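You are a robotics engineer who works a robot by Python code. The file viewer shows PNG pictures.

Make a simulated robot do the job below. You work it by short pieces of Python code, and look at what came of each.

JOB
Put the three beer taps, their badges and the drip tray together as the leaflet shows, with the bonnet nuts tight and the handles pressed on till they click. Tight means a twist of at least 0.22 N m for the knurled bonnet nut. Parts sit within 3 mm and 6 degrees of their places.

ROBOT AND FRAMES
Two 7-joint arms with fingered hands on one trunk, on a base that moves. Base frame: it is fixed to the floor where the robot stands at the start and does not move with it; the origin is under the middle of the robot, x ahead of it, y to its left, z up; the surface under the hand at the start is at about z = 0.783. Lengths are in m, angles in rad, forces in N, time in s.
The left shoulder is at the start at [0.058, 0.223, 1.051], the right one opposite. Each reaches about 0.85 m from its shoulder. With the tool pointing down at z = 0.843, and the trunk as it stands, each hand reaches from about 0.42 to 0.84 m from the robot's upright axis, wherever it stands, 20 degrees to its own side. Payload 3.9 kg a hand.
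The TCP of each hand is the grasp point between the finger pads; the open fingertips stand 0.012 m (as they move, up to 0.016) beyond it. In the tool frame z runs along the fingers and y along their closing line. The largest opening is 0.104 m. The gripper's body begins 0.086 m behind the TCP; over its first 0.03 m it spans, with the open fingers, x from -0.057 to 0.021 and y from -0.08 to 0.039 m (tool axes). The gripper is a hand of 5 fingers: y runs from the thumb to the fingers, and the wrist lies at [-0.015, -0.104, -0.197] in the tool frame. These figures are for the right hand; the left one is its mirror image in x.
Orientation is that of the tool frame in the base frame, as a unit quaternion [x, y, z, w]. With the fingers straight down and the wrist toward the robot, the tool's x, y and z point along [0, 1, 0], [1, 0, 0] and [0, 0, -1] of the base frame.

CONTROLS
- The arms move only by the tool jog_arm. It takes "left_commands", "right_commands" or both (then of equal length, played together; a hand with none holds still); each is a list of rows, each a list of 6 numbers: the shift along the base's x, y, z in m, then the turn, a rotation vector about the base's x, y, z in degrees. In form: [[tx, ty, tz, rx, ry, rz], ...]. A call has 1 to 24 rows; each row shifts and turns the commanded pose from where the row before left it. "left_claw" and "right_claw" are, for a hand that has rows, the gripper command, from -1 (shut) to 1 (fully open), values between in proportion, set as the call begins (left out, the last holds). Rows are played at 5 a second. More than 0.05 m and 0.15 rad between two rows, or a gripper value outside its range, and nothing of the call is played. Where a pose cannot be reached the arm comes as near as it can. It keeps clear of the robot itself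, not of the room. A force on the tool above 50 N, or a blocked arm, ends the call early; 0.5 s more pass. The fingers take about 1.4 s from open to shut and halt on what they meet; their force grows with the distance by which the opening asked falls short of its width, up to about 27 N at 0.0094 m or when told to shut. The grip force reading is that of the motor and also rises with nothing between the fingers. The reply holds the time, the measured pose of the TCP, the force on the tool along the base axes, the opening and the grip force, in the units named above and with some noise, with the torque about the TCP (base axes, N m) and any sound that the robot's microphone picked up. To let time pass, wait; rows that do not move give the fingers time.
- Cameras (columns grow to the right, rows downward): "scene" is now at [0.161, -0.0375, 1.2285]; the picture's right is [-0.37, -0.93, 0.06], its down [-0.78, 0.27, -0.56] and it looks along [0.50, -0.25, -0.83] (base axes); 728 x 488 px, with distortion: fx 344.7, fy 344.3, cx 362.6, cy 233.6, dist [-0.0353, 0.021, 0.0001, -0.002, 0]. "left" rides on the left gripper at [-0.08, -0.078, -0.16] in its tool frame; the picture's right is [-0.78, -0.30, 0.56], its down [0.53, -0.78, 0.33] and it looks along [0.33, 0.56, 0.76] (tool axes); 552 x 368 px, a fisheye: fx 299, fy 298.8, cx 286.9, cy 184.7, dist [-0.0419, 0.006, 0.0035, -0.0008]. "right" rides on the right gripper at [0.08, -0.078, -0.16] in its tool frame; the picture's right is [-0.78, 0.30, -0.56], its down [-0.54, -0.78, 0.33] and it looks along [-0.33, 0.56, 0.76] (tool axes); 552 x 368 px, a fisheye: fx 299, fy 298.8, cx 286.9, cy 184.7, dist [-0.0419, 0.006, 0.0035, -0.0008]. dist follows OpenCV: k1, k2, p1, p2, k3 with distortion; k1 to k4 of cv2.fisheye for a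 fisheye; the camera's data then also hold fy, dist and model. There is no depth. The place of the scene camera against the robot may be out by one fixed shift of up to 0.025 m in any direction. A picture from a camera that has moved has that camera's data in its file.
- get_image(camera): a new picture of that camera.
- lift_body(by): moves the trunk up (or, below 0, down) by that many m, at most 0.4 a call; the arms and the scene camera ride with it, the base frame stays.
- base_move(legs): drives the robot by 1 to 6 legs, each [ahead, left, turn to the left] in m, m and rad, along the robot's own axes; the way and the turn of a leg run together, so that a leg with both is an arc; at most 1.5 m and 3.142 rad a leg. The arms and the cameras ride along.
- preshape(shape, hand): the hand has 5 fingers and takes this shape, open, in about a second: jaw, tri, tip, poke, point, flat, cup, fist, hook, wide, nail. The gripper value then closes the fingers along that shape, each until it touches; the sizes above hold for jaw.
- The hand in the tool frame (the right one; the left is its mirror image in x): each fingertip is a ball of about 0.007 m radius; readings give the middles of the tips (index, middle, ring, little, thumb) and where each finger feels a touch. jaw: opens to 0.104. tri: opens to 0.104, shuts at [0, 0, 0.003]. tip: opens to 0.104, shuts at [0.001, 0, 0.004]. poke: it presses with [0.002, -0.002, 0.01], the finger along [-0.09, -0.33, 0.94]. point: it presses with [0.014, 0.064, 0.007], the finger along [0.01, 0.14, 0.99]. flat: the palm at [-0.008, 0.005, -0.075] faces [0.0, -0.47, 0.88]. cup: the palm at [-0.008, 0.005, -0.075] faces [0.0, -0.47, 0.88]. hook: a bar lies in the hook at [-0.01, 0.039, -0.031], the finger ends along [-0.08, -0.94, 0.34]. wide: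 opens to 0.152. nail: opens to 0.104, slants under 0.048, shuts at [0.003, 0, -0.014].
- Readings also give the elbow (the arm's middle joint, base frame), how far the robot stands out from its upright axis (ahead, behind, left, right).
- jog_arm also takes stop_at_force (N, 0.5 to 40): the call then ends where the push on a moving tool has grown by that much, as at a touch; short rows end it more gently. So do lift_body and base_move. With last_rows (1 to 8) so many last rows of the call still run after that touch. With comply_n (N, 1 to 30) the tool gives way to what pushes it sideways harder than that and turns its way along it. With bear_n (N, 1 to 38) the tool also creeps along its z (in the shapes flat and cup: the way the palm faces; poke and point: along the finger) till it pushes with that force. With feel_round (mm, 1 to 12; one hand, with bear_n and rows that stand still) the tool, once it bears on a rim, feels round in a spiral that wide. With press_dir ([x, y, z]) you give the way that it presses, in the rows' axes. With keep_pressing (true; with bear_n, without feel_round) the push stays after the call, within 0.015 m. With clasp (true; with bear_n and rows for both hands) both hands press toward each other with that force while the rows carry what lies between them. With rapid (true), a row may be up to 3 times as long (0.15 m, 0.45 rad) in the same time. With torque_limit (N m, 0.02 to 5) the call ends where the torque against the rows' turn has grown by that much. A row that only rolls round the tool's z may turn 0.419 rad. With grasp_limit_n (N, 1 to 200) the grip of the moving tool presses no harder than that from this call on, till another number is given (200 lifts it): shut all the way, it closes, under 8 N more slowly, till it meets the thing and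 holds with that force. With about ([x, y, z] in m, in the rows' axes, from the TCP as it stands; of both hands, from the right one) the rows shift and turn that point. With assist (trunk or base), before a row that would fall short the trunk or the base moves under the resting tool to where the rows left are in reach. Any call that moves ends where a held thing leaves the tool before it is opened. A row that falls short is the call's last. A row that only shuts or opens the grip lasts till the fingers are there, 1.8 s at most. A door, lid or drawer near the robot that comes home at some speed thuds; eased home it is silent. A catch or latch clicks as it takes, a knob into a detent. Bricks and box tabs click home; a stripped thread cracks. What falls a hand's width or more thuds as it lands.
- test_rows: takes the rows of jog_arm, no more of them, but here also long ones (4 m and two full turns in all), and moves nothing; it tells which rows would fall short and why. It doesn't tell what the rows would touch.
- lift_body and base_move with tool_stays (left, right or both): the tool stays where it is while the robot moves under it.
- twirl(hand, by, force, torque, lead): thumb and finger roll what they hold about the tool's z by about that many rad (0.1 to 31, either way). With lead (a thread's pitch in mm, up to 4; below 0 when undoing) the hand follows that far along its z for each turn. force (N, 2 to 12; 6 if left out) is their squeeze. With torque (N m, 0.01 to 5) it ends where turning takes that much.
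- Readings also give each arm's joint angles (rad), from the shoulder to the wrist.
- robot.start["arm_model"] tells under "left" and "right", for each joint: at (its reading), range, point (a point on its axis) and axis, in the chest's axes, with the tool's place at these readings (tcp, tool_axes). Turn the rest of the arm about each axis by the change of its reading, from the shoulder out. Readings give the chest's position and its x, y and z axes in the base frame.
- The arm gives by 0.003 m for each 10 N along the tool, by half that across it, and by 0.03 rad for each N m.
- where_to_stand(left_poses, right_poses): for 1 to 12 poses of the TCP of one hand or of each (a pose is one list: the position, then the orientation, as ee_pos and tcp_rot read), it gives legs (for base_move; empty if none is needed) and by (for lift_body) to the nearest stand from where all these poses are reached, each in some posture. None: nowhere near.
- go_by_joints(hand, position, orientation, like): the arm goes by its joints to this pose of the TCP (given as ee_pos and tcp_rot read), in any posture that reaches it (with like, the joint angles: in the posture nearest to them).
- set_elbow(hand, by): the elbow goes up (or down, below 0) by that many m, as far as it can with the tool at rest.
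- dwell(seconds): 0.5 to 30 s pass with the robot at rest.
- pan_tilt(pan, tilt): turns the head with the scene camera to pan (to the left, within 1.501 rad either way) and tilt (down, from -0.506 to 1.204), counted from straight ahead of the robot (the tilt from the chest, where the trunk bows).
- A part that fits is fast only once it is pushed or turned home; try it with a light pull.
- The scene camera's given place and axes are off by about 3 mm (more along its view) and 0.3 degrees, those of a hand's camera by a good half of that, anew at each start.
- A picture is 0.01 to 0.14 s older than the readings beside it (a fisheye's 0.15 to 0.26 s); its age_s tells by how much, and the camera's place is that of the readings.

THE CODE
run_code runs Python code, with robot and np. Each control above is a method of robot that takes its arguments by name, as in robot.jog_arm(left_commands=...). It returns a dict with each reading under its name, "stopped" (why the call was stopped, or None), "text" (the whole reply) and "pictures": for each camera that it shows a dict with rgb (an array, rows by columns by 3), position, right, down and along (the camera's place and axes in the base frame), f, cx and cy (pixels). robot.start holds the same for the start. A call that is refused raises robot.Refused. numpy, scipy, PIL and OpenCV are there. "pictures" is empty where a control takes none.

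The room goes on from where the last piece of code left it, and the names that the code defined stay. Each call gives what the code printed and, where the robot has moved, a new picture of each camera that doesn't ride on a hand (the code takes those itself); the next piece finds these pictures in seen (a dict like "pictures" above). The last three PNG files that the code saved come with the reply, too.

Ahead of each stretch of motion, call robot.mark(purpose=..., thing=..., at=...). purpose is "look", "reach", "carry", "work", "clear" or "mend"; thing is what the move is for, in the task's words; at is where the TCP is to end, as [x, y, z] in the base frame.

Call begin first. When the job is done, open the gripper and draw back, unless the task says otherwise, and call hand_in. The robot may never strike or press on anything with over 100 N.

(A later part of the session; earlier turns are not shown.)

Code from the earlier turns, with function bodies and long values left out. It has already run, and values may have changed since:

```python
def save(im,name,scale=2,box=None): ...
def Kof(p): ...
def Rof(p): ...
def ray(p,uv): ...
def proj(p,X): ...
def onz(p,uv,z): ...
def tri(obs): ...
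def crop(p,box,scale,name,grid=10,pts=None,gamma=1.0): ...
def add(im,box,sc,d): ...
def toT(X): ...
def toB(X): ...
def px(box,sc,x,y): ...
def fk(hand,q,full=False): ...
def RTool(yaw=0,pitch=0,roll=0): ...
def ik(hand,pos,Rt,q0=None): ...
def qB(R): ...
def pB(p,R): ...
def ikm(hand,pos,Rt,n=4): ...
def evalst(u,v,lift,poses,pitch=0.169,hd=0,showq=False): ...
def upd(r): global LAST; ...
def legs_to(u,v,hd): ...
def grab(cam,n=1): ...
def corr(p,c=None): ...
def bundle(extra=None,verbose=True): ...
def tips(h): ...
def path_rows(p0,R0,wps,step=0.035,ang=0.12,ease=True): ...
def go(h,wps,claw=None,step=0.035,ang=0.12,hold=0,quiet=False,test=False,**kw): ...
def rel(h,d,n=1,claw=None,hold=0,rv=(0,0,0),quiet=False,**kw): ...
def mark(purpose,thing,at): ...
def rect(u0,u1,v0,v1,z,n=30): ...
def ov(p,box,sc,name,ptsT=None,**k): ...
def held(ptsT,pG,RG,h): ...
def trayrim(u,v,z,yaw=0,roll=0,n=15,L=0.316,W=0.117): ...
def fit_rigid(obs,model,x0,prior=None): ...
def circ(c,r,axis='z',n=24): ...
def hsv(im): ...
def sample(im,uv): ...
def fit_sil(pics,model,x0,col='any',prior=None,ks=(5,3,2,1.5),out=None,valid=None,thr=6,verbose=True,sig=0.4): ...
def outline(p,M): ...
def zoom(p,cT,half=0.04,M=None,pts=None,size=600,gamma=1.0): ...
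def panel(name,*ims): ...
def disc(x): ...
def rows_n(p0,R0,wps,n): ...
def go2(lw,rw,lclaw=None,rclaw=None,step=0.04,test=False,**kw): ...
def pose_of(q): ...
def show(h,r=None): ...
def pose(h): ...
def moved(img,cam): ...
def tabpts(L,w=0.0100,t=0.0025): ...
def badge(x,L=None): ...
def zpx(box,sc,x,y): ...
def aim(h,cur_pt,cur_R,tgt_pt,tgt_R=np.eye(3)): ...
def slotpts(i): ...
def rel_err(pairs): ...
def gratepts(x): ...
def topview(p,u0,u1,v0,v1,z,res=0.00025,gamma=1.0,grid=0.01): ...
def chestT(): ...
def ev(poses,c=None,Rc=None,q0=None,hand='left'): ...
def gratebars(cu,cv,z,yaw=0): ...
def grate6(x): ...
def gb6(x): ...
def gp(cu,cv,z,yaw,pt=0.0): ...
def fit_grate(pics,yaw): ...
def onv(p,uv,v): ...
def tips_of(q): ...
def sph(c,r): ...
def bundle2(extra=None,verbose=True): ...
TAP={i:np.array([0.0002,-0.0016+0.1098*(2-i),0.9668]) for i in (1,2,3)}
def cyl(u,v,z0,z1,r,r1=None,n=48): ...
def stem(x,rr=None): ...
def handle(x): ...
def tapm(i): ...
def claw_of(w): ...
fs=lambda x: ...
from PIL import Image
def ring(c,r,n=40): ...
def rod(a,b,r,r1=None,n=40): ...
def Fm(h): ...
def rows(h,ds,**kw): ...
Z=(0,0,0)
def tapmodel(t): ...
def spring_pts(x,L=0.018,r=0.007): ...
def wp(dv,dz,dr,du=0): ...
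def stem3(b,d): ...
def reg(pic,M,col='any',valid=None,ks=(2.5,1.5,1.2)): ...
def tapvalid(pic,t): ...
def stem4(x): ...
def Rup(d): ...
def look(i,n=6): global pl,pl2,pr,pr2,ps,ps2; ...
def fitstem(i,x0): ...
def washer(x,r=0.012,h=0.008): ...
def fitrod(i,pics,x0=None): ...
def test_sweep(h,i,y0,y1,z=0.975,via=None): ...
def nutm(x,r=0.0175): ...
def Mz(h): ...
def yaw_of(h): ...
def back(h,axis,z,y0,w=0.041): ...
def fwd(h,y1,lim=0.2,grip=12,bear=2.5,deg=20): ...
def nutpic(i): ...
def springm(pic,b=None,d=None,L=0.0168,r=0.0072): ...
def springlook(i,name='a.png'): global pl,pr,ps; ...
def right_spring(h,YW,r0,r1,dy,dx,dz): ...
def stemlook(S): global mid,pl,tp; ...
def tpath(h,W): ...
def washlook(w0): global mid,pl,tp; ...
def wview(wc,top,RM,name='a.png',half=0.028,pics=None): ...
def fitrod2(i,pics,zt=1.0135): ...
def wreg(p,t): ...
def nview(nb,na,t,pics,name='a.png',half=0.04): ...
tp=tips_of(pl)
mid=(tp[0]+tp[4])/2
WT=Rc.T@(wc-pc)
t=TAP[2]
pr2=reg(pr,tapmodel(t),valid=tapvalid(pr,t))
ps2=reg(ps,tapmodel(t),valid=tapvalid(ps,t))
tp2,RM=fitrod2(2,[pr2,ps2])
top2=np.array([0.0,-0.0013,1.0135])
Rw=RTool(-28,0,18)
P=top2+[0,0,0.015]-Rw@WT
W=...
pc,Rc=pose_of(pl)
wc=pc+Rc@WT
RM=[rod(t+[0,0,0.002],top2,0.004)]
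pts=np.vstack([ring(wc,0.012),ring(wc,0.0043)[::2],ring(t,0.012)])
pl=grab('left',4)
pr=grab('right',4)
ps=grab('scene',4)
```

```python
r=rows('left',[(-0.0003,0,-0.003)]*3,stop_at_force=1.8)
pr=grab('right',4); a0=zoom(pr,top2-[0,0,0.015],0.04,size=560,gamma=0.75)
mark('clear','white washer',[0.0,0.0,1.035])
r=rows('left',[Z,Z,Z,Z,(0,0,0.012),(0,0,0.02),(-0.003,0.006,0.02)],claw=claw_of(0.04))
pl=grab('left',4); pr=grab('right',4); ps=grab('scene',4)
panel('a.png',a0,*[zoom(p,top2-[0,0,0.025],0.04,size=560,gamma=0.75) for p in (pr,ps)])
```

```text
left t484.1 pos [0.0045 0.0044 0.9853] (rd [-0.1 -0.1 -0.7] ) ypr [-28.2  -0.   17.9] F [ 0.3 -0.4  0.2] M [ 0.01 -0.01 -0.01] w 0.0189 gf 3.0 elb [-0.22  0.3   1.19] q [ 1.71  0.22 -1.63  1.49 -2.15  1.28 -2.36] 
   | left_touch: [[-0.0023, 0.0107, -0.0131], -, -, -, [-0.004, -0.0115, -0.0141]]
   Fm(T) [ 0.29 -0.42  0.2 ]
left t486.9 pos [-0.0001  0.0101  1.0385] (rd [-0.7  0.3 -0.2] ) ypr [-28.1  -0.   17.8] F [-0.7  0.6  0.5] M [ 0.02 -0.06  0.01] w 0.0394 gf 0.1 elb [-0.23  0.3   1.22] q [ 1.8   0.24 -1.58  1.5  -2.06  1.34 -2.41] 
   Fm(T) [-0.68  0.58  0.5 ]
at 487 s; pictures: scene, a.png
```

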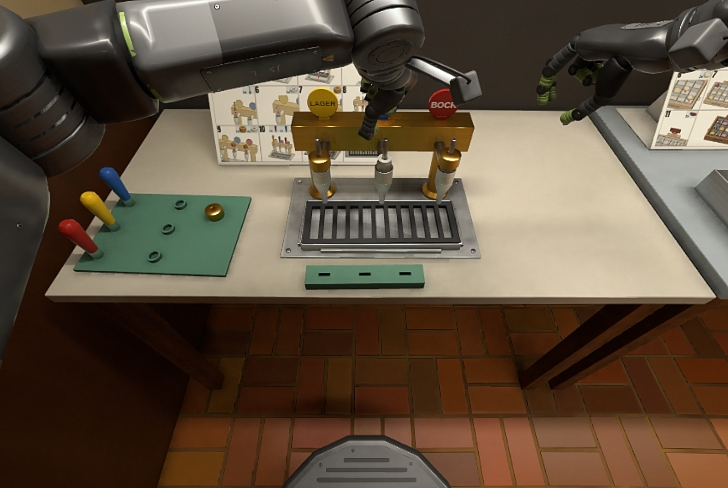

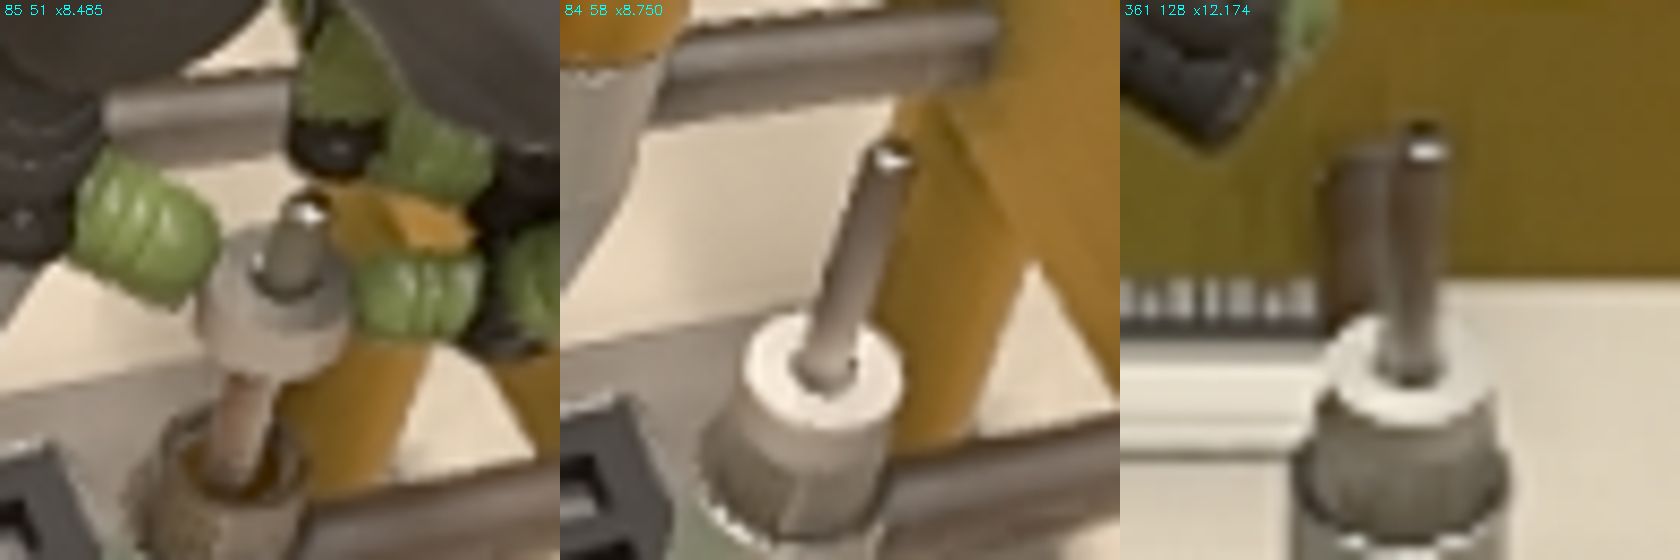

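```python
nB=np.array([0.0328,0.3531,0.7885]); Rn=RTool(15,0,0)
Pg=np.r_[nB[:2],0.8045]; Ph=Pg+[-0.003,-0.003,0.07]
W=[(np.array([-0.03,0.10,1.05]),RTool(-18,0,14)),(np.array([-0.02,0.24,1.02]),RTool(0,0,6)),(Ph+[-0.01,-0.015,0.04],RTool(12,0,1)),(Ph,Rn)]
tpath('left',W+[(Pg,Rn)])
mark('reach','bonnet nut',Pg)
r=go('left',W,step=0.04)
upd(robot.preshape(shape='tri',hand='left')); show('left')
pl=grab('left',5)
x=fit_sil([pl],lambda x:nutm([x[0],x[1],0.7885,0,0]),nB[:2],col='notmat',out='mat')
a0=zoom(pl,nB+[0,0,0.02],0.07,size=600,gamma=0.75,M=nutm([x[0],x[1],0.7885,0,0]))
assert np.linalg.norm(x[:2]-nB[:2])<0.004
Pg=np.array([x[0]+0.0005,x[1]-0.0003,0.8048])
r=go('left',[(Pg+[0,0,0.02],Rn)],claw=claw_of(0.05),step=0.012)
r=go('left',[(Pg,Rn)],step=0.006,hold=2,stop_at_force=3)
pl=grab('left',5); tp=tips_of(pl); print(pose_of(pl)[0],tp.round(4))
x=fit_sil([pl],lambda x:nutm([x[0],x[1],0.7885,0,0]),x[:2],col='notmat',out='mat')
mid=(tp[4]+(tp[0]+tp[1])/2)/2; print('nut-mid',x[:2]-mid[:2])
panel('a.png',a0,zoom(pl,nB+[0,0,0.015],0.05,size=600,gamma=0.75,M=nutm([x[0],x[1],0.7885,0,0])))
```

```text
every row is in reach
left fingertips at the last pose, as now bent (base frame): [[0.612, -0.005, 0.816], [0.583, 0.009, 0.85], [0.581, 0.027, 0.858], [0.582, 0.038, 0.864], [0.557, 0.004, 0.818]]
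left t490.2 pos [0.0296 0.3509 0.8732] (rd [ 0.   0.4 -0.8] ) ypr [15.2 -0.3  0.1] F [ 0.4 -0.9  0.3] M [-0.01  0.02 -0.02] w 0.0401 gf 0.0 elb [-0.33  0.49  1.12] q [ 1.46  0.91 -1.6   1.51 -2.22  1.03 -2.07] 
left t491.1 pos [0.0296 0.3507 0.8734] (rd [ 0.   0.4 -0.8] ) ypr [15.2 -0.3  0.1] F [0.1 1.  0.1] M [-0.    0.03  0.02] w 0.0959 gf 0.0 elb [-0.33  0.49  1.12] q [ 1.46  0.91 -1.6   1.51 -2.22  1.03 -2.07] 
sil [0.0318 0.3528] n [(0, 0, 113)] med res px 0.23
left t492.9 pos [0.0331 0.3518 0.8241] (rd [ 0.2  0.  -1. ] ) ypr [15.1  0.1 -0.1] F [-0.1 -0.2 -0.2] M [ 0.02 -0.    0.03] w 0.0507 gf 0.0 elb [-0.33  0.48  1.1 ] q [ 1.37  0.88 -1.62  1.44 -2.29  0.94 -2.03] 
left t494.4 pos [0.0338 0.3524 0.8049] (rd [-1.1  0.2 -0.6] ) ypr [14.6  0.  -0.1] F [-0.2 -0.7 -0.4] M [ 0.01 -0.05  0.02] w 0.05 gf 0.1 elb [-0.33  0.48  1.1 ] q [ 1.34  0.86 -1.63  1.41 -2.31  0.9  -2.02] 
   | left_mean force: [0.31, 0.15, 0.22]
[0.0349 0.3522 0.8055] [[0.0686 0.3514 0.8023]
 [0.0638 0.3681 0.8012]
 [0.0223 0.3743 0.8618]
 [0.0183 0.3861 0.8675]
 [0.0028 0.3439 0.8017]]
sil [0.0339 0.3522] n [(0, 0, 114)] med res px 0.29
nut-mid [-0.0006  0.0004]
at 494 s; pictures: scene, a.png
```

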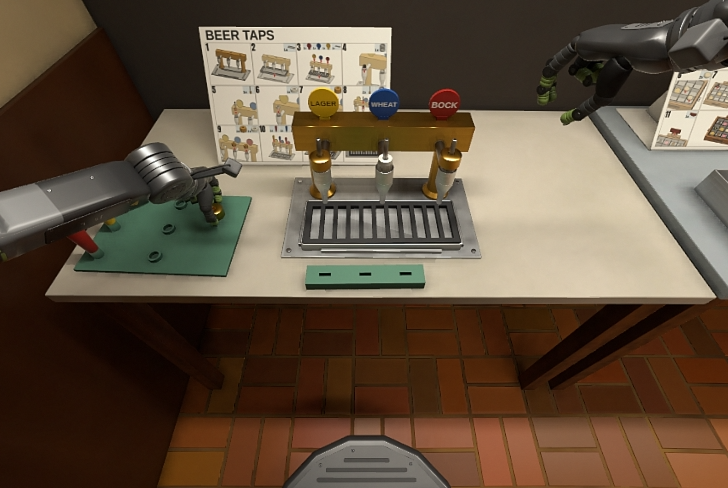

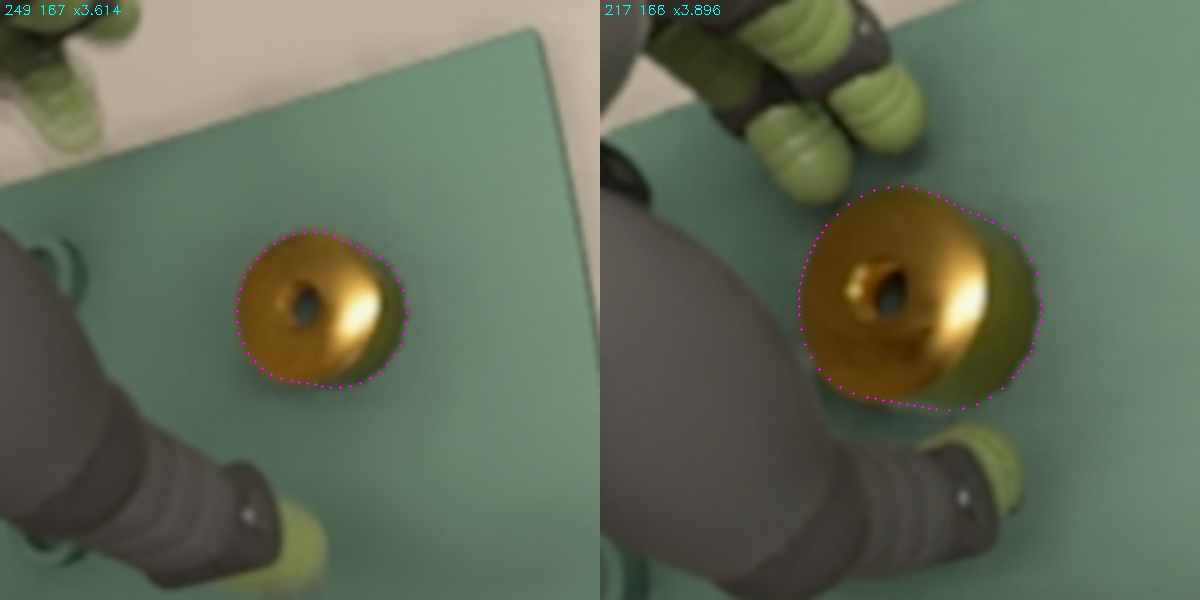

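```python
r=rows('left',[Z]*6,claw=-1,grasp_limit_n=12)
pl=grab('left',5); pc,Rc=pose_of(pl)
x=fit_sil([pl],lambda x:nutm([x[0],x[1],0.7885,0,0]),x[:2],col='notmat',out='mat')
NB=Rc.T@(np.r_[x[:2],0.7885]-pc); NA=Rc.T@np.array([0,0,1.]); print('NB',NB,NA)
a1=zoom(pl,np.r_[x[:2],0.80],0.045,size=650,gamma=0.75,M=nutm([x[0],x[1],0.7885,0,0]))
mark('carry','bonnet nut',[0,-0.0016,0.978])
r=rows('left',[(0,0,0.005),(0,0,0.012),(-0.002,-0.003,0.022)])
pl=grab('left',5); pc,Rc=pose_of(pl); nb=pc+Rc@NB; na=Rc@NA
panel('a.png',a1,zoom(pl,nb+[0,0,0.012],0.045,size=650,gamma=0.75,M=nutm([*nb,na[0],na[1]])))
Rk=RTool(80,0,0); P=top2+[0,0,0.007]-Rk@NB
W=[(np.array([0.01,0.32,0.93]),RTool(24,0,0)),(np.array([-0.03,0.22,1.05]),RTool(45,0,0)),(np.array([-0.035,0.10,1.068]),RTool(66,0,0)),(P+[-0.005,0.018,0.02],Rk),(P,Rk)]
Q=P-[0,0,0.06]
tpath('left',W+[(Q,Rk)]+[(Q,RTool(y)) for y in range(70,-61,-10)])
```

```text
left t496.5 pos [0.034  0.3524 0.8049] (rd [-1.1  0.2 -0.6] ) ypr [14.6  0.  -0.1] F [-0.   0.3  0. ] M [ 0.   -0.01 -0.02] w 0.0284 gf 12.0 elb [-0.33  0.48  1.1 ] q [ 1.34  0.86 -1.63  1.41 -2.31  0.9  -2.02] 
   | left_mean force: [0.09, 0.04, 0.02]
   | left_touch: [[-0.0067, 0.0171, 0.0046], [0.007, 0.0162, 0.0043], -, -, [-0.0001, -0.0178, 0.0028]]
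   Fm(T) [0.07 0.07 0.02]
sil [0.0349 0.3524] n [(0, 0, 62)] med res px 0.32
NB [ 0.0003 -0.0001  0.017 ] [-0.0018  0.0006 -1.    ]
left t497.6 pos [0.0316 0.3487 0.8444] (rd [-0.2 -0.2 -0.7] ) ypr [14.6  0.1 -0.1] F [-0.7 -0.1 -1.3] M [ 0.05  0.01 -0.01] w 0.028 gf 11.8 elb [-0.33  0.49  1.11] q [ 1.4   0.9  -1.61  1.48 -2.27  0.98 -2.05] 
   | left_touch: [[-0.0073, 0.0164, 0.0041], [0.0075, 0.0165, 0.0042], -, -, [0.0001, -0.0185, 0.0029]]
   Fm(T) [-0.72 -0.09 -1.3 ]
left hand would fall short: row 20 (row 20: joint 7 at its end (1 is at the shoulder); short by 0.001 m and 0.14 rad; another posture of the arm reaches the last pose; with assist the robot looks for a place from which the rows are in reach)
left fingertips at the last pose, as now bent (base frame): [[0.409, -0.333, 0.973], [0.427, -0.33, 0.973], [0.44, -0.303, 1.042], [0.452, -0.301, 1.047], [0.413, -0.288, 0.974]]
at 498 s; pictures: scene, a.png
```

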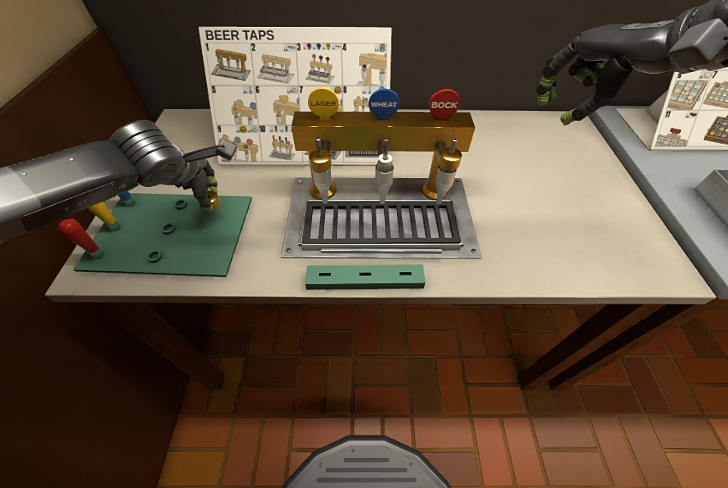

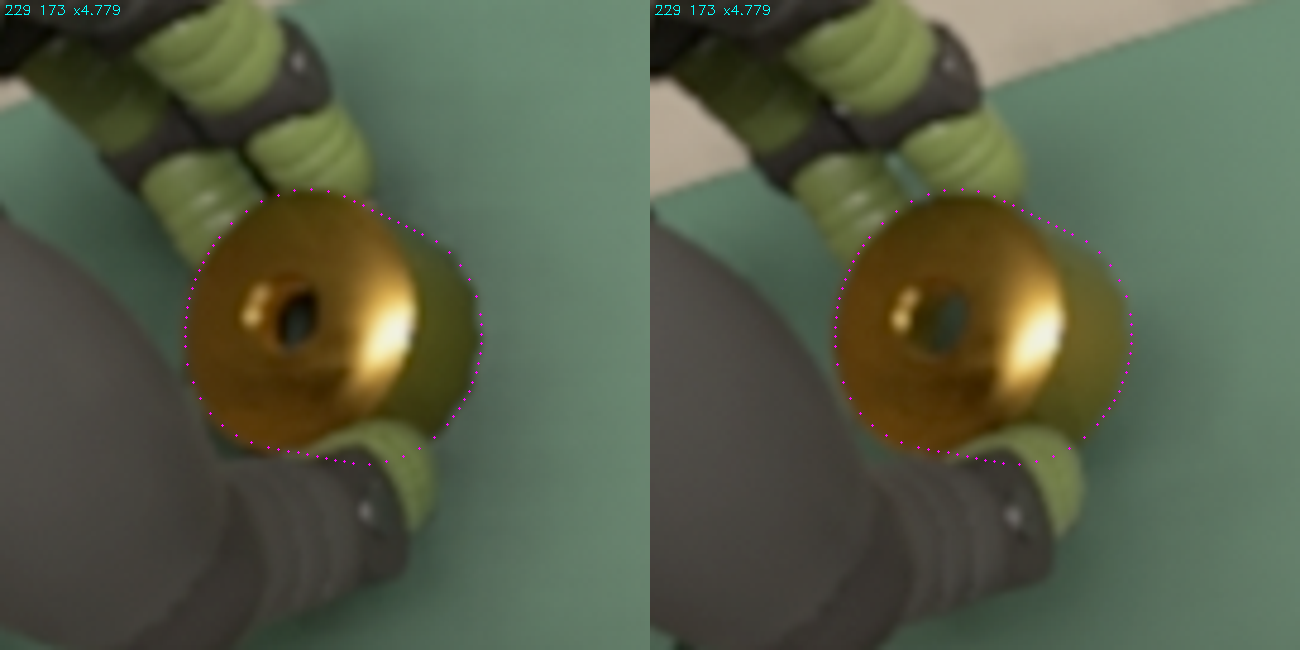

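```python
NB=np.array([0.0003,-0.0005,0.0166]); P=top2+[0,0,0.007]-Rk@NB; W[-1]=(P,Rk)
r=go('left',W,step=0.036,hold=2)
t=TAP[2]
pl=grab('left',6); pr=grab('right',6); ps=grab('scene',6)
pc,Rc=pose_of(pl); nb=pc+Rc@NB; na=Rc@NA; print('nut by pose',nb,na)
nview(nb,na,t,(pl,pr,ps),half=0.05)
```

```text
left t502.1 pos [ 0.0005 -0.0002  1.0366] (rd [-0.1  0.  -0.6] ) ypr [80.1  0.1  0.2] F [ 0.3  0.8 -1.1] M [-0.04 -0.01 -0.04] w 0.0287 gf 11.8 elb [-0.25  0.12  1.22] q [ 1.85 -0.35 -1.82  0.52 -1.72  1.98 -1.03] 
   | left_mean force: [0.03, -0.21, -1.12]
   | left_touch: [[-0.0074, 0.0155, 0.0036], [0.0067, 0.0156, 0.004], -, -, [0.0001, -0.0177, 0.0026]]
nut by pose [ 0.0001 -0.0006  1.0206] [ 0.0051 -0.0017  1.    ]
at 502 s; pictures: scene, a.png
```

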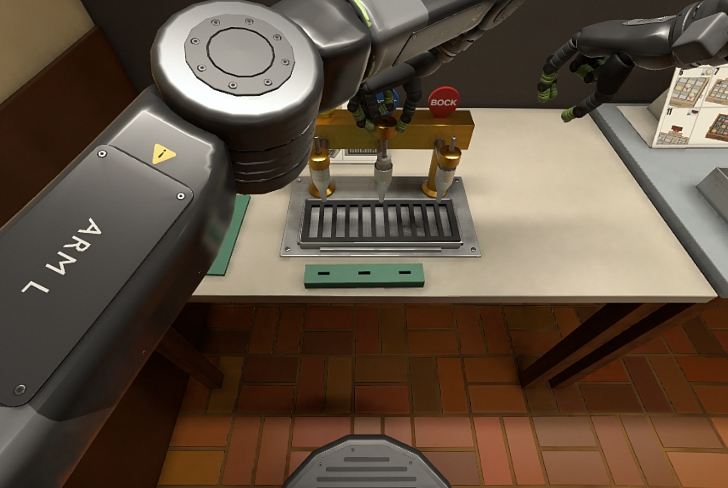

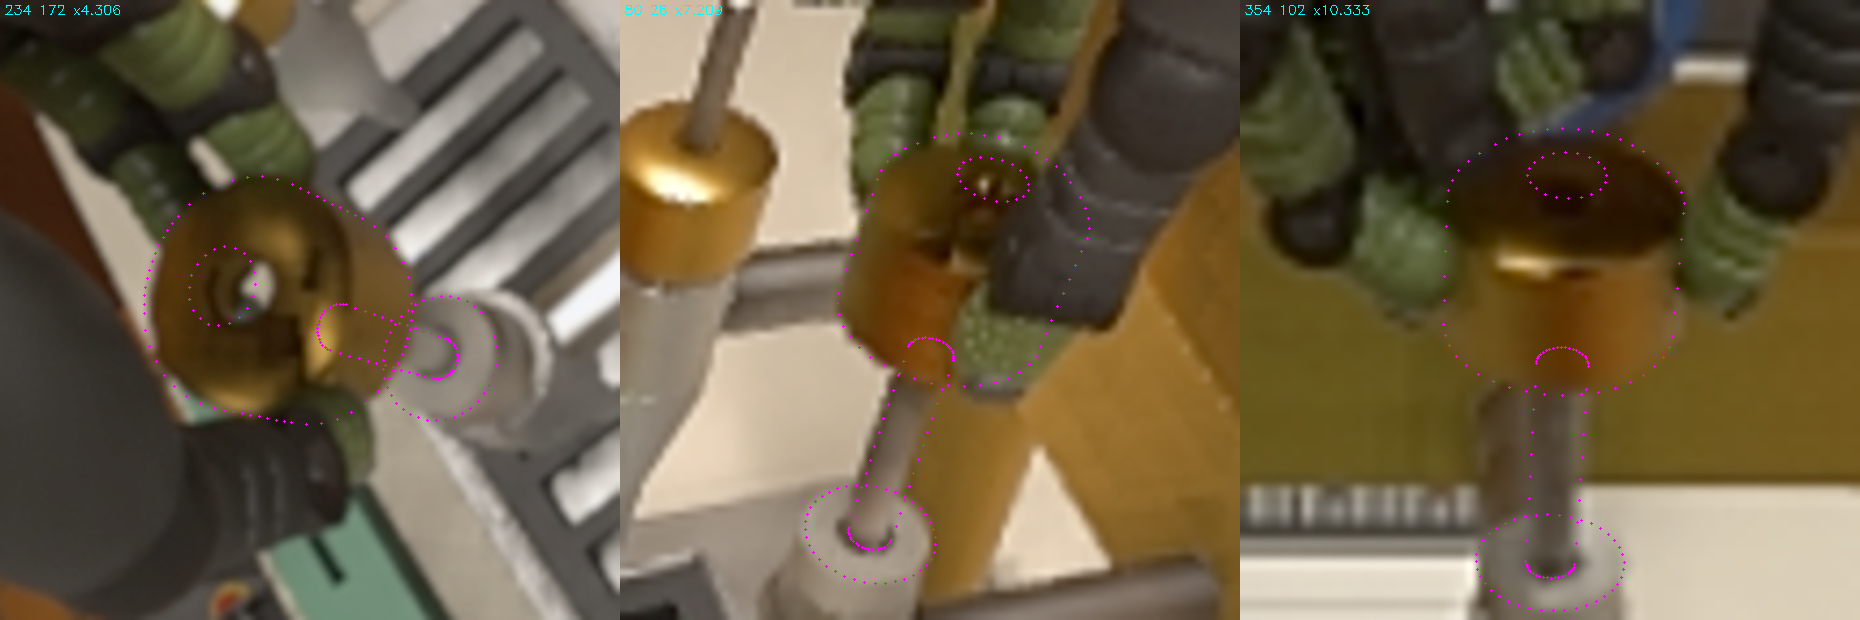

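```python
r=rows('left',[(0.0,-0.0008,-0.004)]+[(0,0,-0.005)]*4+[(0,0,-0.004)]*4,stop_at_force=2.5)
pl=grab('left',5); pr=grab('right',5); ps=grab('scene',5)
pc,Rc=pose_of(pl); nb=pc+Rc@NB; na=Rc@NA; print('nut by pose',nb,na)
nview(nb,na,t,(pl,pr,ps))
```

```text
left t504.6 pos [-0.0006 -0.0006  0.9974] (rd [ 0.3 -0.6 -0.9] ) ypr [80.1  0.   0.3] F [-0.   0.3 -0.9] M [0.01 0.02 0.  ] w 0.0285 gf 12.0 elb [-0.24  0.12  1.2 ] q [ 1.79 -0.33 -1.84  0.57 -1.73  1.93 -0.96] 
   | left_touch: [[-0.0071, 0.0159, 0.0037], [0.0068, 0.0162, 0.0045], -, -, [-0.0003, -0.0184, 0.003]]
   Fm(T) [-0.02  0.32 -0.9 ]
nut by pose [-0.0014 -0.0005  0.9817] [ 0.0072 -0.0011  1.    ]
at 505 s; pictures: scene, a.png
```

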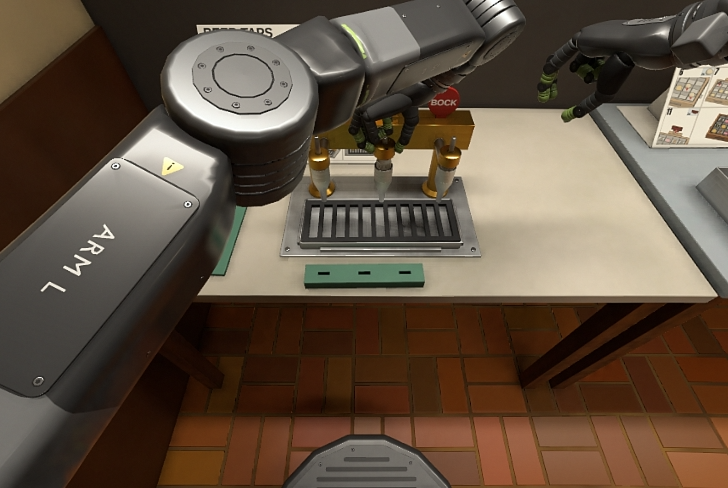

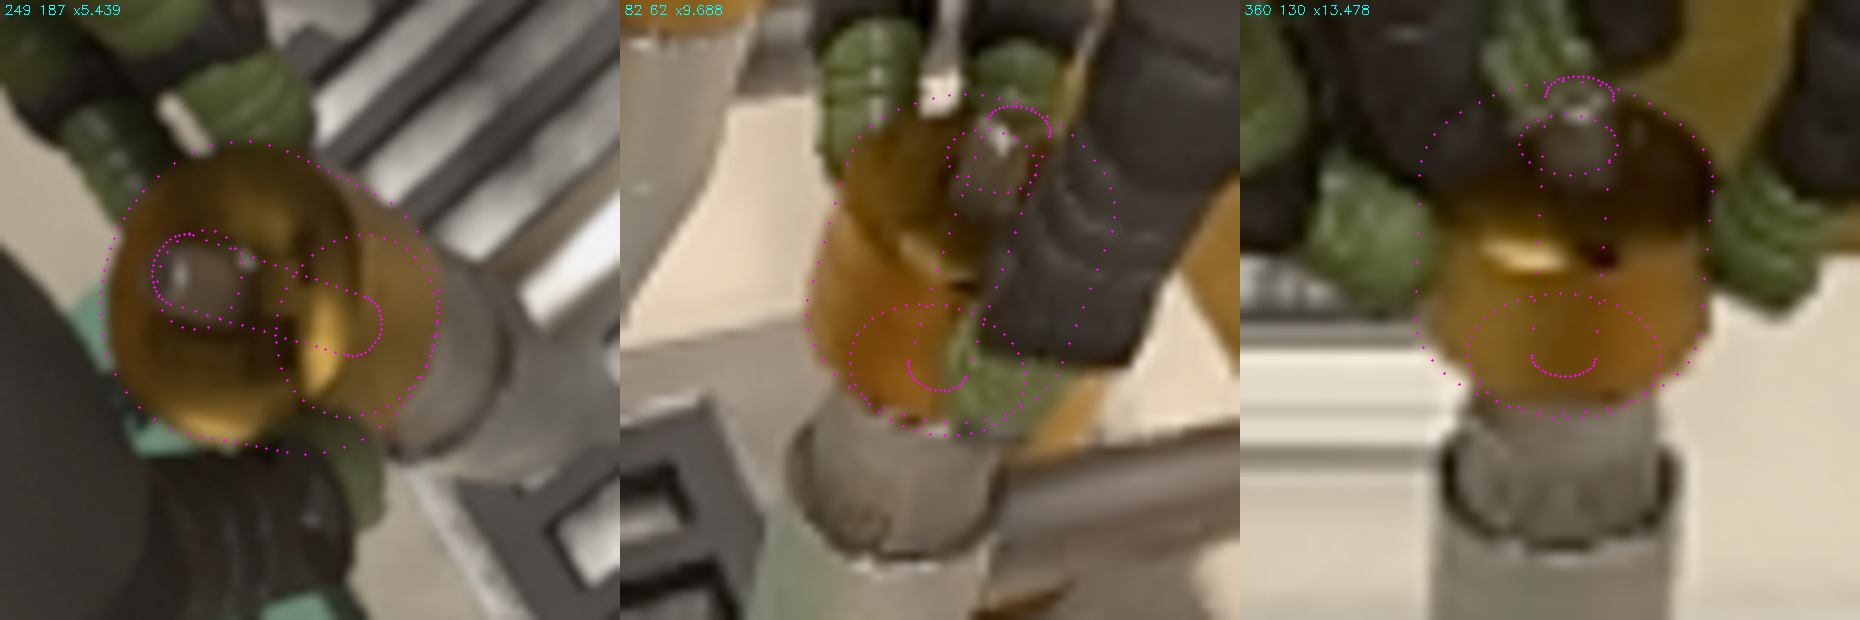

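```python
r=rows('left',[(0.0006,-0.0003,-0.004)]+[(0,0,-0.004)]*2+[(0,0,-0.002)]*6,stop_at_force=3)
pl=grab('left',5); pr=grab('right',5); ps=grab('scene',5)
pc,Rc=pose_of(pl); nb=pc+Rc@NB; na=Rc@NA; print('nut by pose',nb,na)
nview(nb,na,t,(pl,pr,ps))
```

```text
left t506.6 pos [ 0.0003 -0.002   0.9795] (rd [-0.1 -0.2 -0.5] ) ypr [79.9 -0.1  0.3] F [ 1.1 -2.3 -0.9] M [-0.02 -0.02 -0.01] w 0.0287 gf 11.9 elb [-0.24  0.12  1.19] q [ 1.76 -0.32 -1.85  0.59 -1.73  1.91 -0.94] STOP: stopped in row 8 (left hand): the force on the tool changed by as much as was asked; the commanded pose now lies on the row's line, as far along as the tool got
   | left_touch: [[-0.007, 0.0155, 0.0041], [0.0073, 0.0145, 0.0041], -, -, [0.0001, -0.019, 0.0029]]
   | stopped in row 8 (left hand): the force on the tool changed by as much as was asked; the commanded pose now lies on the row's line, as far along as the tool got
   Fm(T) [ 1.07 -2.26 -0.9 ]
nut by pose [-0.0001 -0.0022  0.9635] [0.0065 0.0007 1.    ]
at 507 s; pictures: scene, a.png
```

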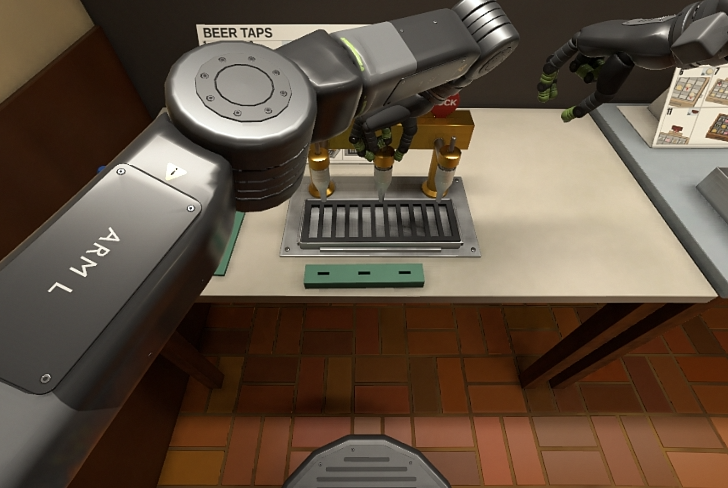

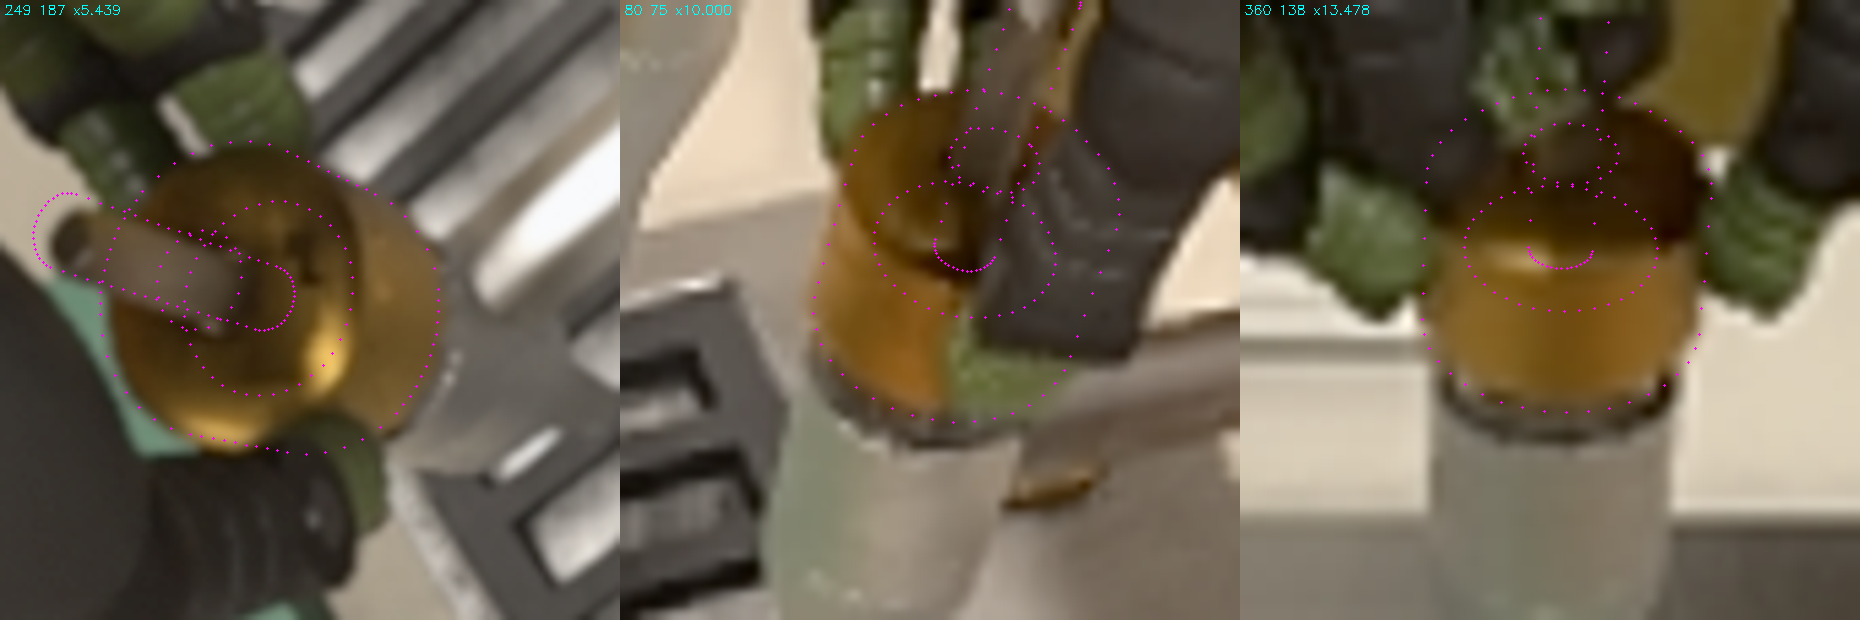

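```python
mark('work','bonnet nut',[0.0003,-0.002,0.97])
r=rows('left',[(0.0003,-0.0005,0),Z]+[(0,0,0,0,0,-16)]*8,bear_n=3,torque_limit=0.2); print('Mz',Mz('left'))
tot=80-yaw_of('left'); zs=[pose('left')[0][2]]
ims=[nutpic(2)]
if not r['stopped']:
    ax=np.array([0.0005,-0.002])
    back('left',ax,zs[-1]-0.0003,82)
    y0=yaw_of('left'); r=fwd('left',-48); tot+=y0-yaw_of('left'); zs.append(pose('left')[0][2])
    ims.append(nutpic(2))
print(tot,zs)
Image.fromarray(np.vstack(ims)).save('a.png')
```

```text
left t509.1 pos [ 0.0011 -0.0021  0.9793] (rd [-0.4  1.  -0.5] ) ypr [-48.    0.    0.1] F [ 1.1 -2.   1.1] M [-0.05 -0.06  0.04] w 0.0288 gf 11.7 elb [-0.23  0.34  1.19] q [ 1.76  0.35 -1.71  1.4  -1.59  0.87 -2.88] 
   | left_touch: [[-0.007, 0.0163, 0.0034], [0.0071, 0.0169, 0.0041], -, -, [0.0008, -0.0168, 0.0031]]
   Fm(T) [ 1.08 -2.04  1.1 ]
Mz 0.04
left t512.5 pos [-0.0003 -0.0001  0.9776] (rd [-0.6 -0.6 -0.6] ) ypr [82.3 -0.1  0.2] F [ 0.3 -0.5  0.4] M [-0.01 -0.    0.  ] w 0.041 gf 0.1 elb [-0.24  0.12  1.18] q [ 1.71 -0.34 -1.73  0.53 -1.87  1.96 -0.94] 
   Fm(T) [ 0.33 -0.51  0.4 ]
left t517.3 pos [ 0.0011 -0.0022  0.9758] (rd [-0.4  0.3 -0.8] ) ypr [-48.5   0.4   0.3] F [ 4.7 -2.6  0.6] M [-0.07 -0.04  0.06] w 0.0282 gf 12.1 elb [-0.23  0.34  1.18] q [ 1.7   0.35 -1.63  1.4  -1.65  0.91 -2.89] 
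   | left_touch: [[-0.0076, 0.0157, 0.0036], [0.0075, 0.0166, 0.0039], -, -, [0.0008, -0.0177, 0.0028]]
   Fm(T) [ 4.68 -2.58  0.6 ]
   Mz 0.06
258.83445475365886 [np.float64(0.979266340650985), np.float64(0.975837637526147)]
at 517 s; pictures: scene, a.png
```

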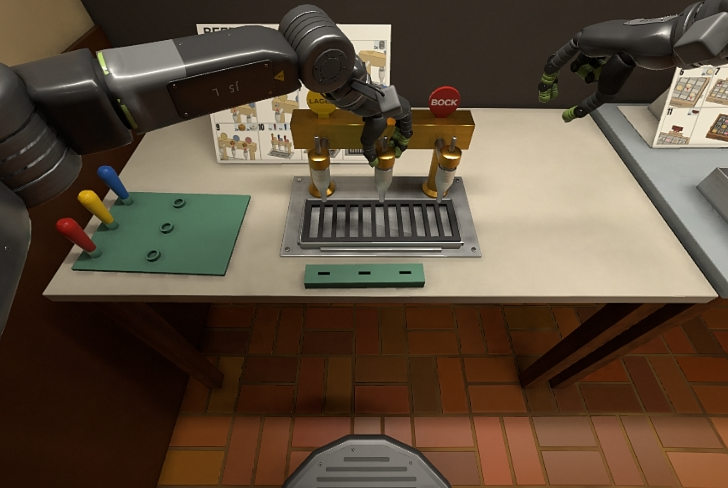

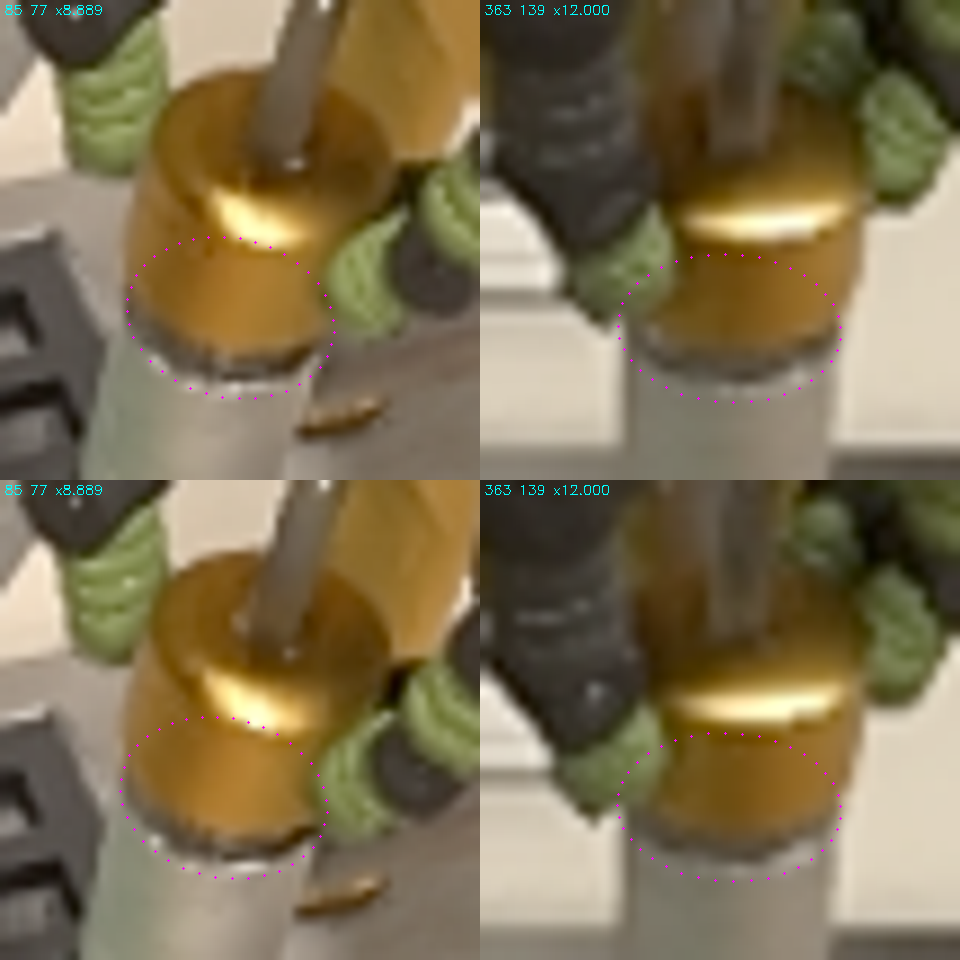

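```python
ax=np.array([0.0015,-0.0025]); ims=[]
for k in range(5):
    back('left',ax,0.9788-0.003*tot/360,82)
    y0=yaw_of('left'); r=fwd('left',-48,grip=12 if tot<800 else 16); tot+=y0-yaw_of('left'); print('tot',round(tot))
    if k in (1,4) or r['stopped']: ims.append(nutpic(2))
    if r['stopped'] or np.linalg.norm(Fm('left'))>12: break
Image.fromarray(np.vstack(ims)).save('a.png')
```

```text
left t520.5 pos [ 0.0002 -0.0009  0.9736] (rd [-0.3 -0.1 -0.3] ) ypr [82.8 -0.   0.2] F [ 0.4  0.4 -0.2] M [ 0.02 -0.01  0.  ] w 0.0413 gf 0.0 elb [-0.24  0.11  1.17] q [ 1.69 -0.34 -1.66  0.52 -1.95  1.98 -0.95] 
   Fm(T) [ 0.38  0.38 -0.2 ]
left t524.7 pos [ 0.0008 -0.0021  0.973 ] (rd [-0.9  1.   0. ] ) ypr [-48.8   0.3   0.2] F [ 5.1 -2.4  0.7] M [-0.05 -0.06  0.04] w 0.0303 gf 12.1 elb [-0.23  0.34  1.17] q [ 1.67  0.36 -1.6   1.4  -1.68  0.93 -2.9 ] 
   | left_touch: [[-0.008, 0.0168, 0.0033], [0.0067, 0.0173, 0.0047], -, -, [0.0013, -0.0182, 0.0028]]
   Fm(T) [ 5.14 -2.39  0.7 ]
   Mz 0.04
tot 390
left t527.9 pos [ 0.0003 -0.0002  0.9752] (rd [-0.1 -0.7  0.1] ) ypr [82.7 -0.   0.1] F [0.8 0.5 0.4] M [-0.    0.03  0.04] w 0.0407 gf 0.0 elb [-0.24  0.11  1.18] q [ 1.7  -0.34 -1.7   0.52 -1.92  1.97 -0.94] 
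   Fm(T) [0.75 0.54 0.4 ]
left t532.0 pos [ 0.0005 -0.0017  0.9732] (rd [-0.4  0.  -0.6] ) ypr [-48.5   0.1   0.6] F [ 5.4 -0.7  1.3] M [-0.03 -0.05  0.03] w 0.028 gf 12.6 elb [-0.23  0.34  1.17] q [ 1.69  0.35 -1.62  1.41 -1.67  0.92 -2.89] 
   | left_touch: [[-0.0085, 0.0179, 0.0039], [0.0062, 0.0169, 0.0038], -, -, [-0.0003, -0.0174, 0.0025]]
   Fm(T) [ 5.42 -0.75  1.3 ]
   Mz 0.03
tot 522
left t535.1 pos [ 0.0002 -0.0008  0.9745] (rd [-0.4 -0.4 -0.7] ) ypr [82.1  0.2  0.4] F [ 0.5  0.  -0.7] M [-0.01 -0.    0.02] w 0.0405 gf 0.1 elb [-0.24  0.12  1.17] q [ 1.71 -0.34 -1.72  0.53 -1.89  1.97 -0.95] 
   Fm(T) [ 0.54  0.01 -0.7 ]
left t539.4 pos [ 0.0003 -0.002   0.973 ] (rd [-0.2 -0.4 -0.7] ) ypr [-48.3   0.1   0.4] F [ 4.3 -4.   0.5] M [-0.07 -0.04  0.02] w 0.0267 gf 12.1 elb [-0.23  0.34  1.17] q [ 1.7   0.36 -1.63  1.41 -1.66  0.92 -2.88] 
   | left_touch: [[-0.0067, 0.0174, 0.0051], [0.0075, 0.0174, 0.0044], -, -, [0.0008, -0.0177, 0.002]]
   Fm(T) [ 4.32 -4.04  0.5 ]
   Mz 0.02
tot 652
left t544.1 pos [ 0.0011 -0.0009  0.972 ] (rd [ 0.3 -0.6 -0.4] ) ypr [82.3  0.2  0.3] F [ 0.7  0.5 -0.4] M [-0.02 -0.02  0.01] w 0.0416 gf 0.0 elb [-0.24  0.11  1.17] q [ 1.71 -0.35 -1.73  0.52 -1.87  1.96 -0.95] 
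   Fm(T) [ 0.66  0.5  -0.4 ]
left t548.0 pos [ 0.0014 -0.0035  0.9702] (rd [-0.5  0.3 -0.5] ) ypr [-48.    0.6   0.6] F [ 2.9 -1.9  1. ] M [-0.04 -0.01  0.05] w 0.0288 gf 12.3 elb [-0.23  0.34  1.18] q [ 1.71  0.36 -1.64  1.41 -1.66  0.9  -2.87] 
   | left_touch: [[-0.0068, 0.0164, 0.0033], [0.007, 0.016, 0.0038], -, -, [-0.0009, -0.0195, 0.003]]
   Fm(T) [ 2.88 -1.93  1.  ]
   Mz 0.05
tot 782
left t551.1 pos [ 0.0011 -0.0017  0.9701] (rd [ 0.7  0.  -1.1] ) ypr [82.5 -0.1  0.1] F [ 0.2 -0.  -0.4] M [-0.01  0.02 -0.04] w 0.0406 gf 0.0 elb [-0.24  0.12  1.17] q [ 1.69 -0.34 -1.66  0.53 -1.96  1.98 -0.95] 
   Fm(T) [ 0.22 -0.01 -0.4 ]
left t555.2 pos [ 0.0001 -0.003   0.9695] (rd [ 0.2  0.3 -0.5] ) ypr [-48.6   0.5   0.2] F [ 3.8 -5.   1.4] M [-0.07 -0.05  0.07] w 0.0283 gf 12.1 elb [-0.23  0.34  1.17] q [ 1.67  0.36 -1.59  1.41 -1.68  0.93 -2.9 ] 
   | left_touch: [[-0.0064, 0.0163, 0.0044], [0.0066, 0.016, 0.0047], -, -, [0.0005, -0.0182, 0.0026]]
   Fm(T) [ 3.76 -5.03  1.4 ]
   Mz 0.07
tot 913
at 555 s; pictures: scene, a.png
```

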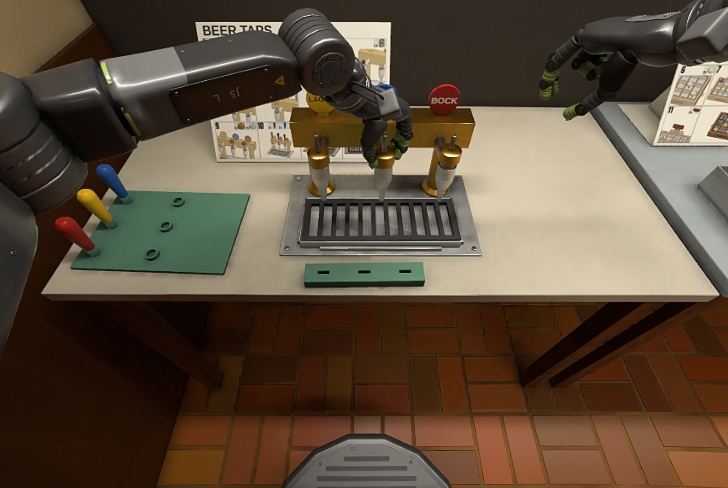

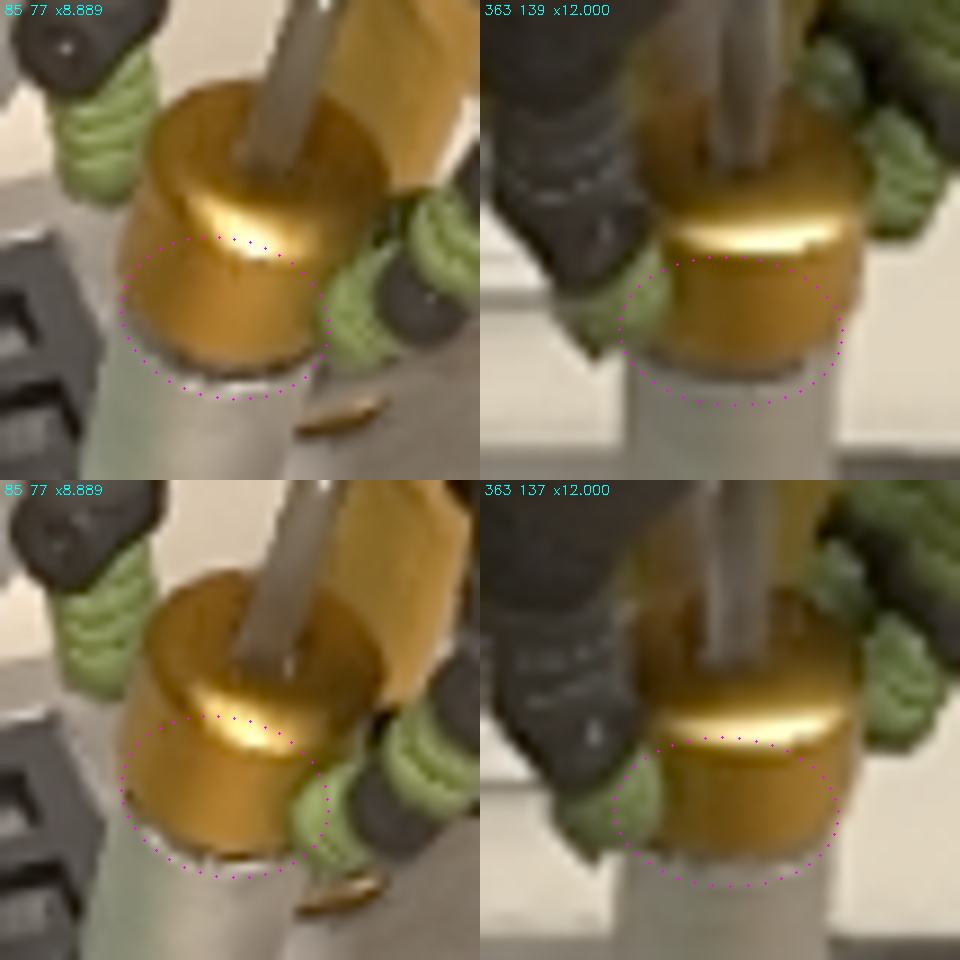

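```python
ims=[]
for k in range(3):
    back('left',ax,max(0.9715,0.9795-0.003*tot/360),82)
    y0=yaw_of('left'); r=fwd('left',-48,grip=16); tot+=y0-yaw_of('left'); print('tot',round(tot))
    ims.append(nutpic(2))
    if r['stopped'] or np.linalg.norm(Fm('left'))>12 or Mz('left')>0.15: break
Image.fromarray(np.vstack(ims)).save('a.png')
```

```text
left t558.2 pos [ 0.0016 -0.001   0.9703] (rd [-0.  -0.3 -0.5] ) ypr [82.3 -0.1  0.1] F [-0.4  0.1  0.4] M [ 0.01 -0.03  0.03] w 0.0395 gf 0.1 elb [-0.24  0.12  1.17] q [ 1.71 -0.33 -1.69  0.54 -1.92  1.97 -0.94] 
   Fm(T) [-0.35  0.07  0.4 ]
left t562.1 pos [ 0.0011 -0.0034  0.9689] (rd [-0.6 -0.1 -0.9] ) ypr [-48.2   0.2  -0.1] F [ 1.8 -7.   0.9] M [-0.08 -0.06  0.02] w 0.0267 gf 15.7 elb [-0.23  0.34  1.17] q [ 1.69  0.36 -1.61  1.4  -1.66  0.92 -2.89] 
   | left_touch: [[-0.0069, 0.0167, 0.0039], [0.0083, 0.0151, 0.0046], -, -, [0.0002, -0.0183, 0.0031]]
   Fm(T) [ 1.76 -6.97  0.9 ]
   Mz 0.02
tot 1044
left t565.3 pos [0.0021 0.002  0.9716] (rd [ 0.6 -0.2 -0.8] ) ypr [82.6 -0.1  0.2] F [ 1.  -0.5  0.3] M [0.02 0.02 0.02] w 0.0424 gf 0.0 elb [-0.24  0.12  1.17] q [ 1.72 -0.33 -1.72  0.54 -1.88  1.96 -0.94] 
   Fm(T) [ 0.96 -0.46  0.3 ]
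left t569.2 pos [0.0043 0.0019 0.9695] (rd [-0.7  0.3 -0.6] ) ypr [-2.4  0.   0.3] F [3.6 1.2 0.3] M [-0.   -0.04  0.15] w 0.0268 gf 15.5 elb [-0.22  0.3   1.2 ] q [ 1.79  0.22 -1.74  1.48 -2.03  1.25 -1.82] STOP: stopped in row 11 (left hand): the torque grew by the amount asked; the commanded pose is now the measured one
   | left_touch: [[-0.0093, 0.0152, 0.0041], [0.0065, 0.012, 0.0032], -, -, [0.0005, -0.0204, 0.0018]]
   | stopped in row 11 (left hand): the torque grew by the amount asked; the commanded pose is now the measured one
   Fm(T) [3.62 1.21 0.3 ]
   Mz 0.15
tot 1129
at 569 s; pictures: scene, a.png
```

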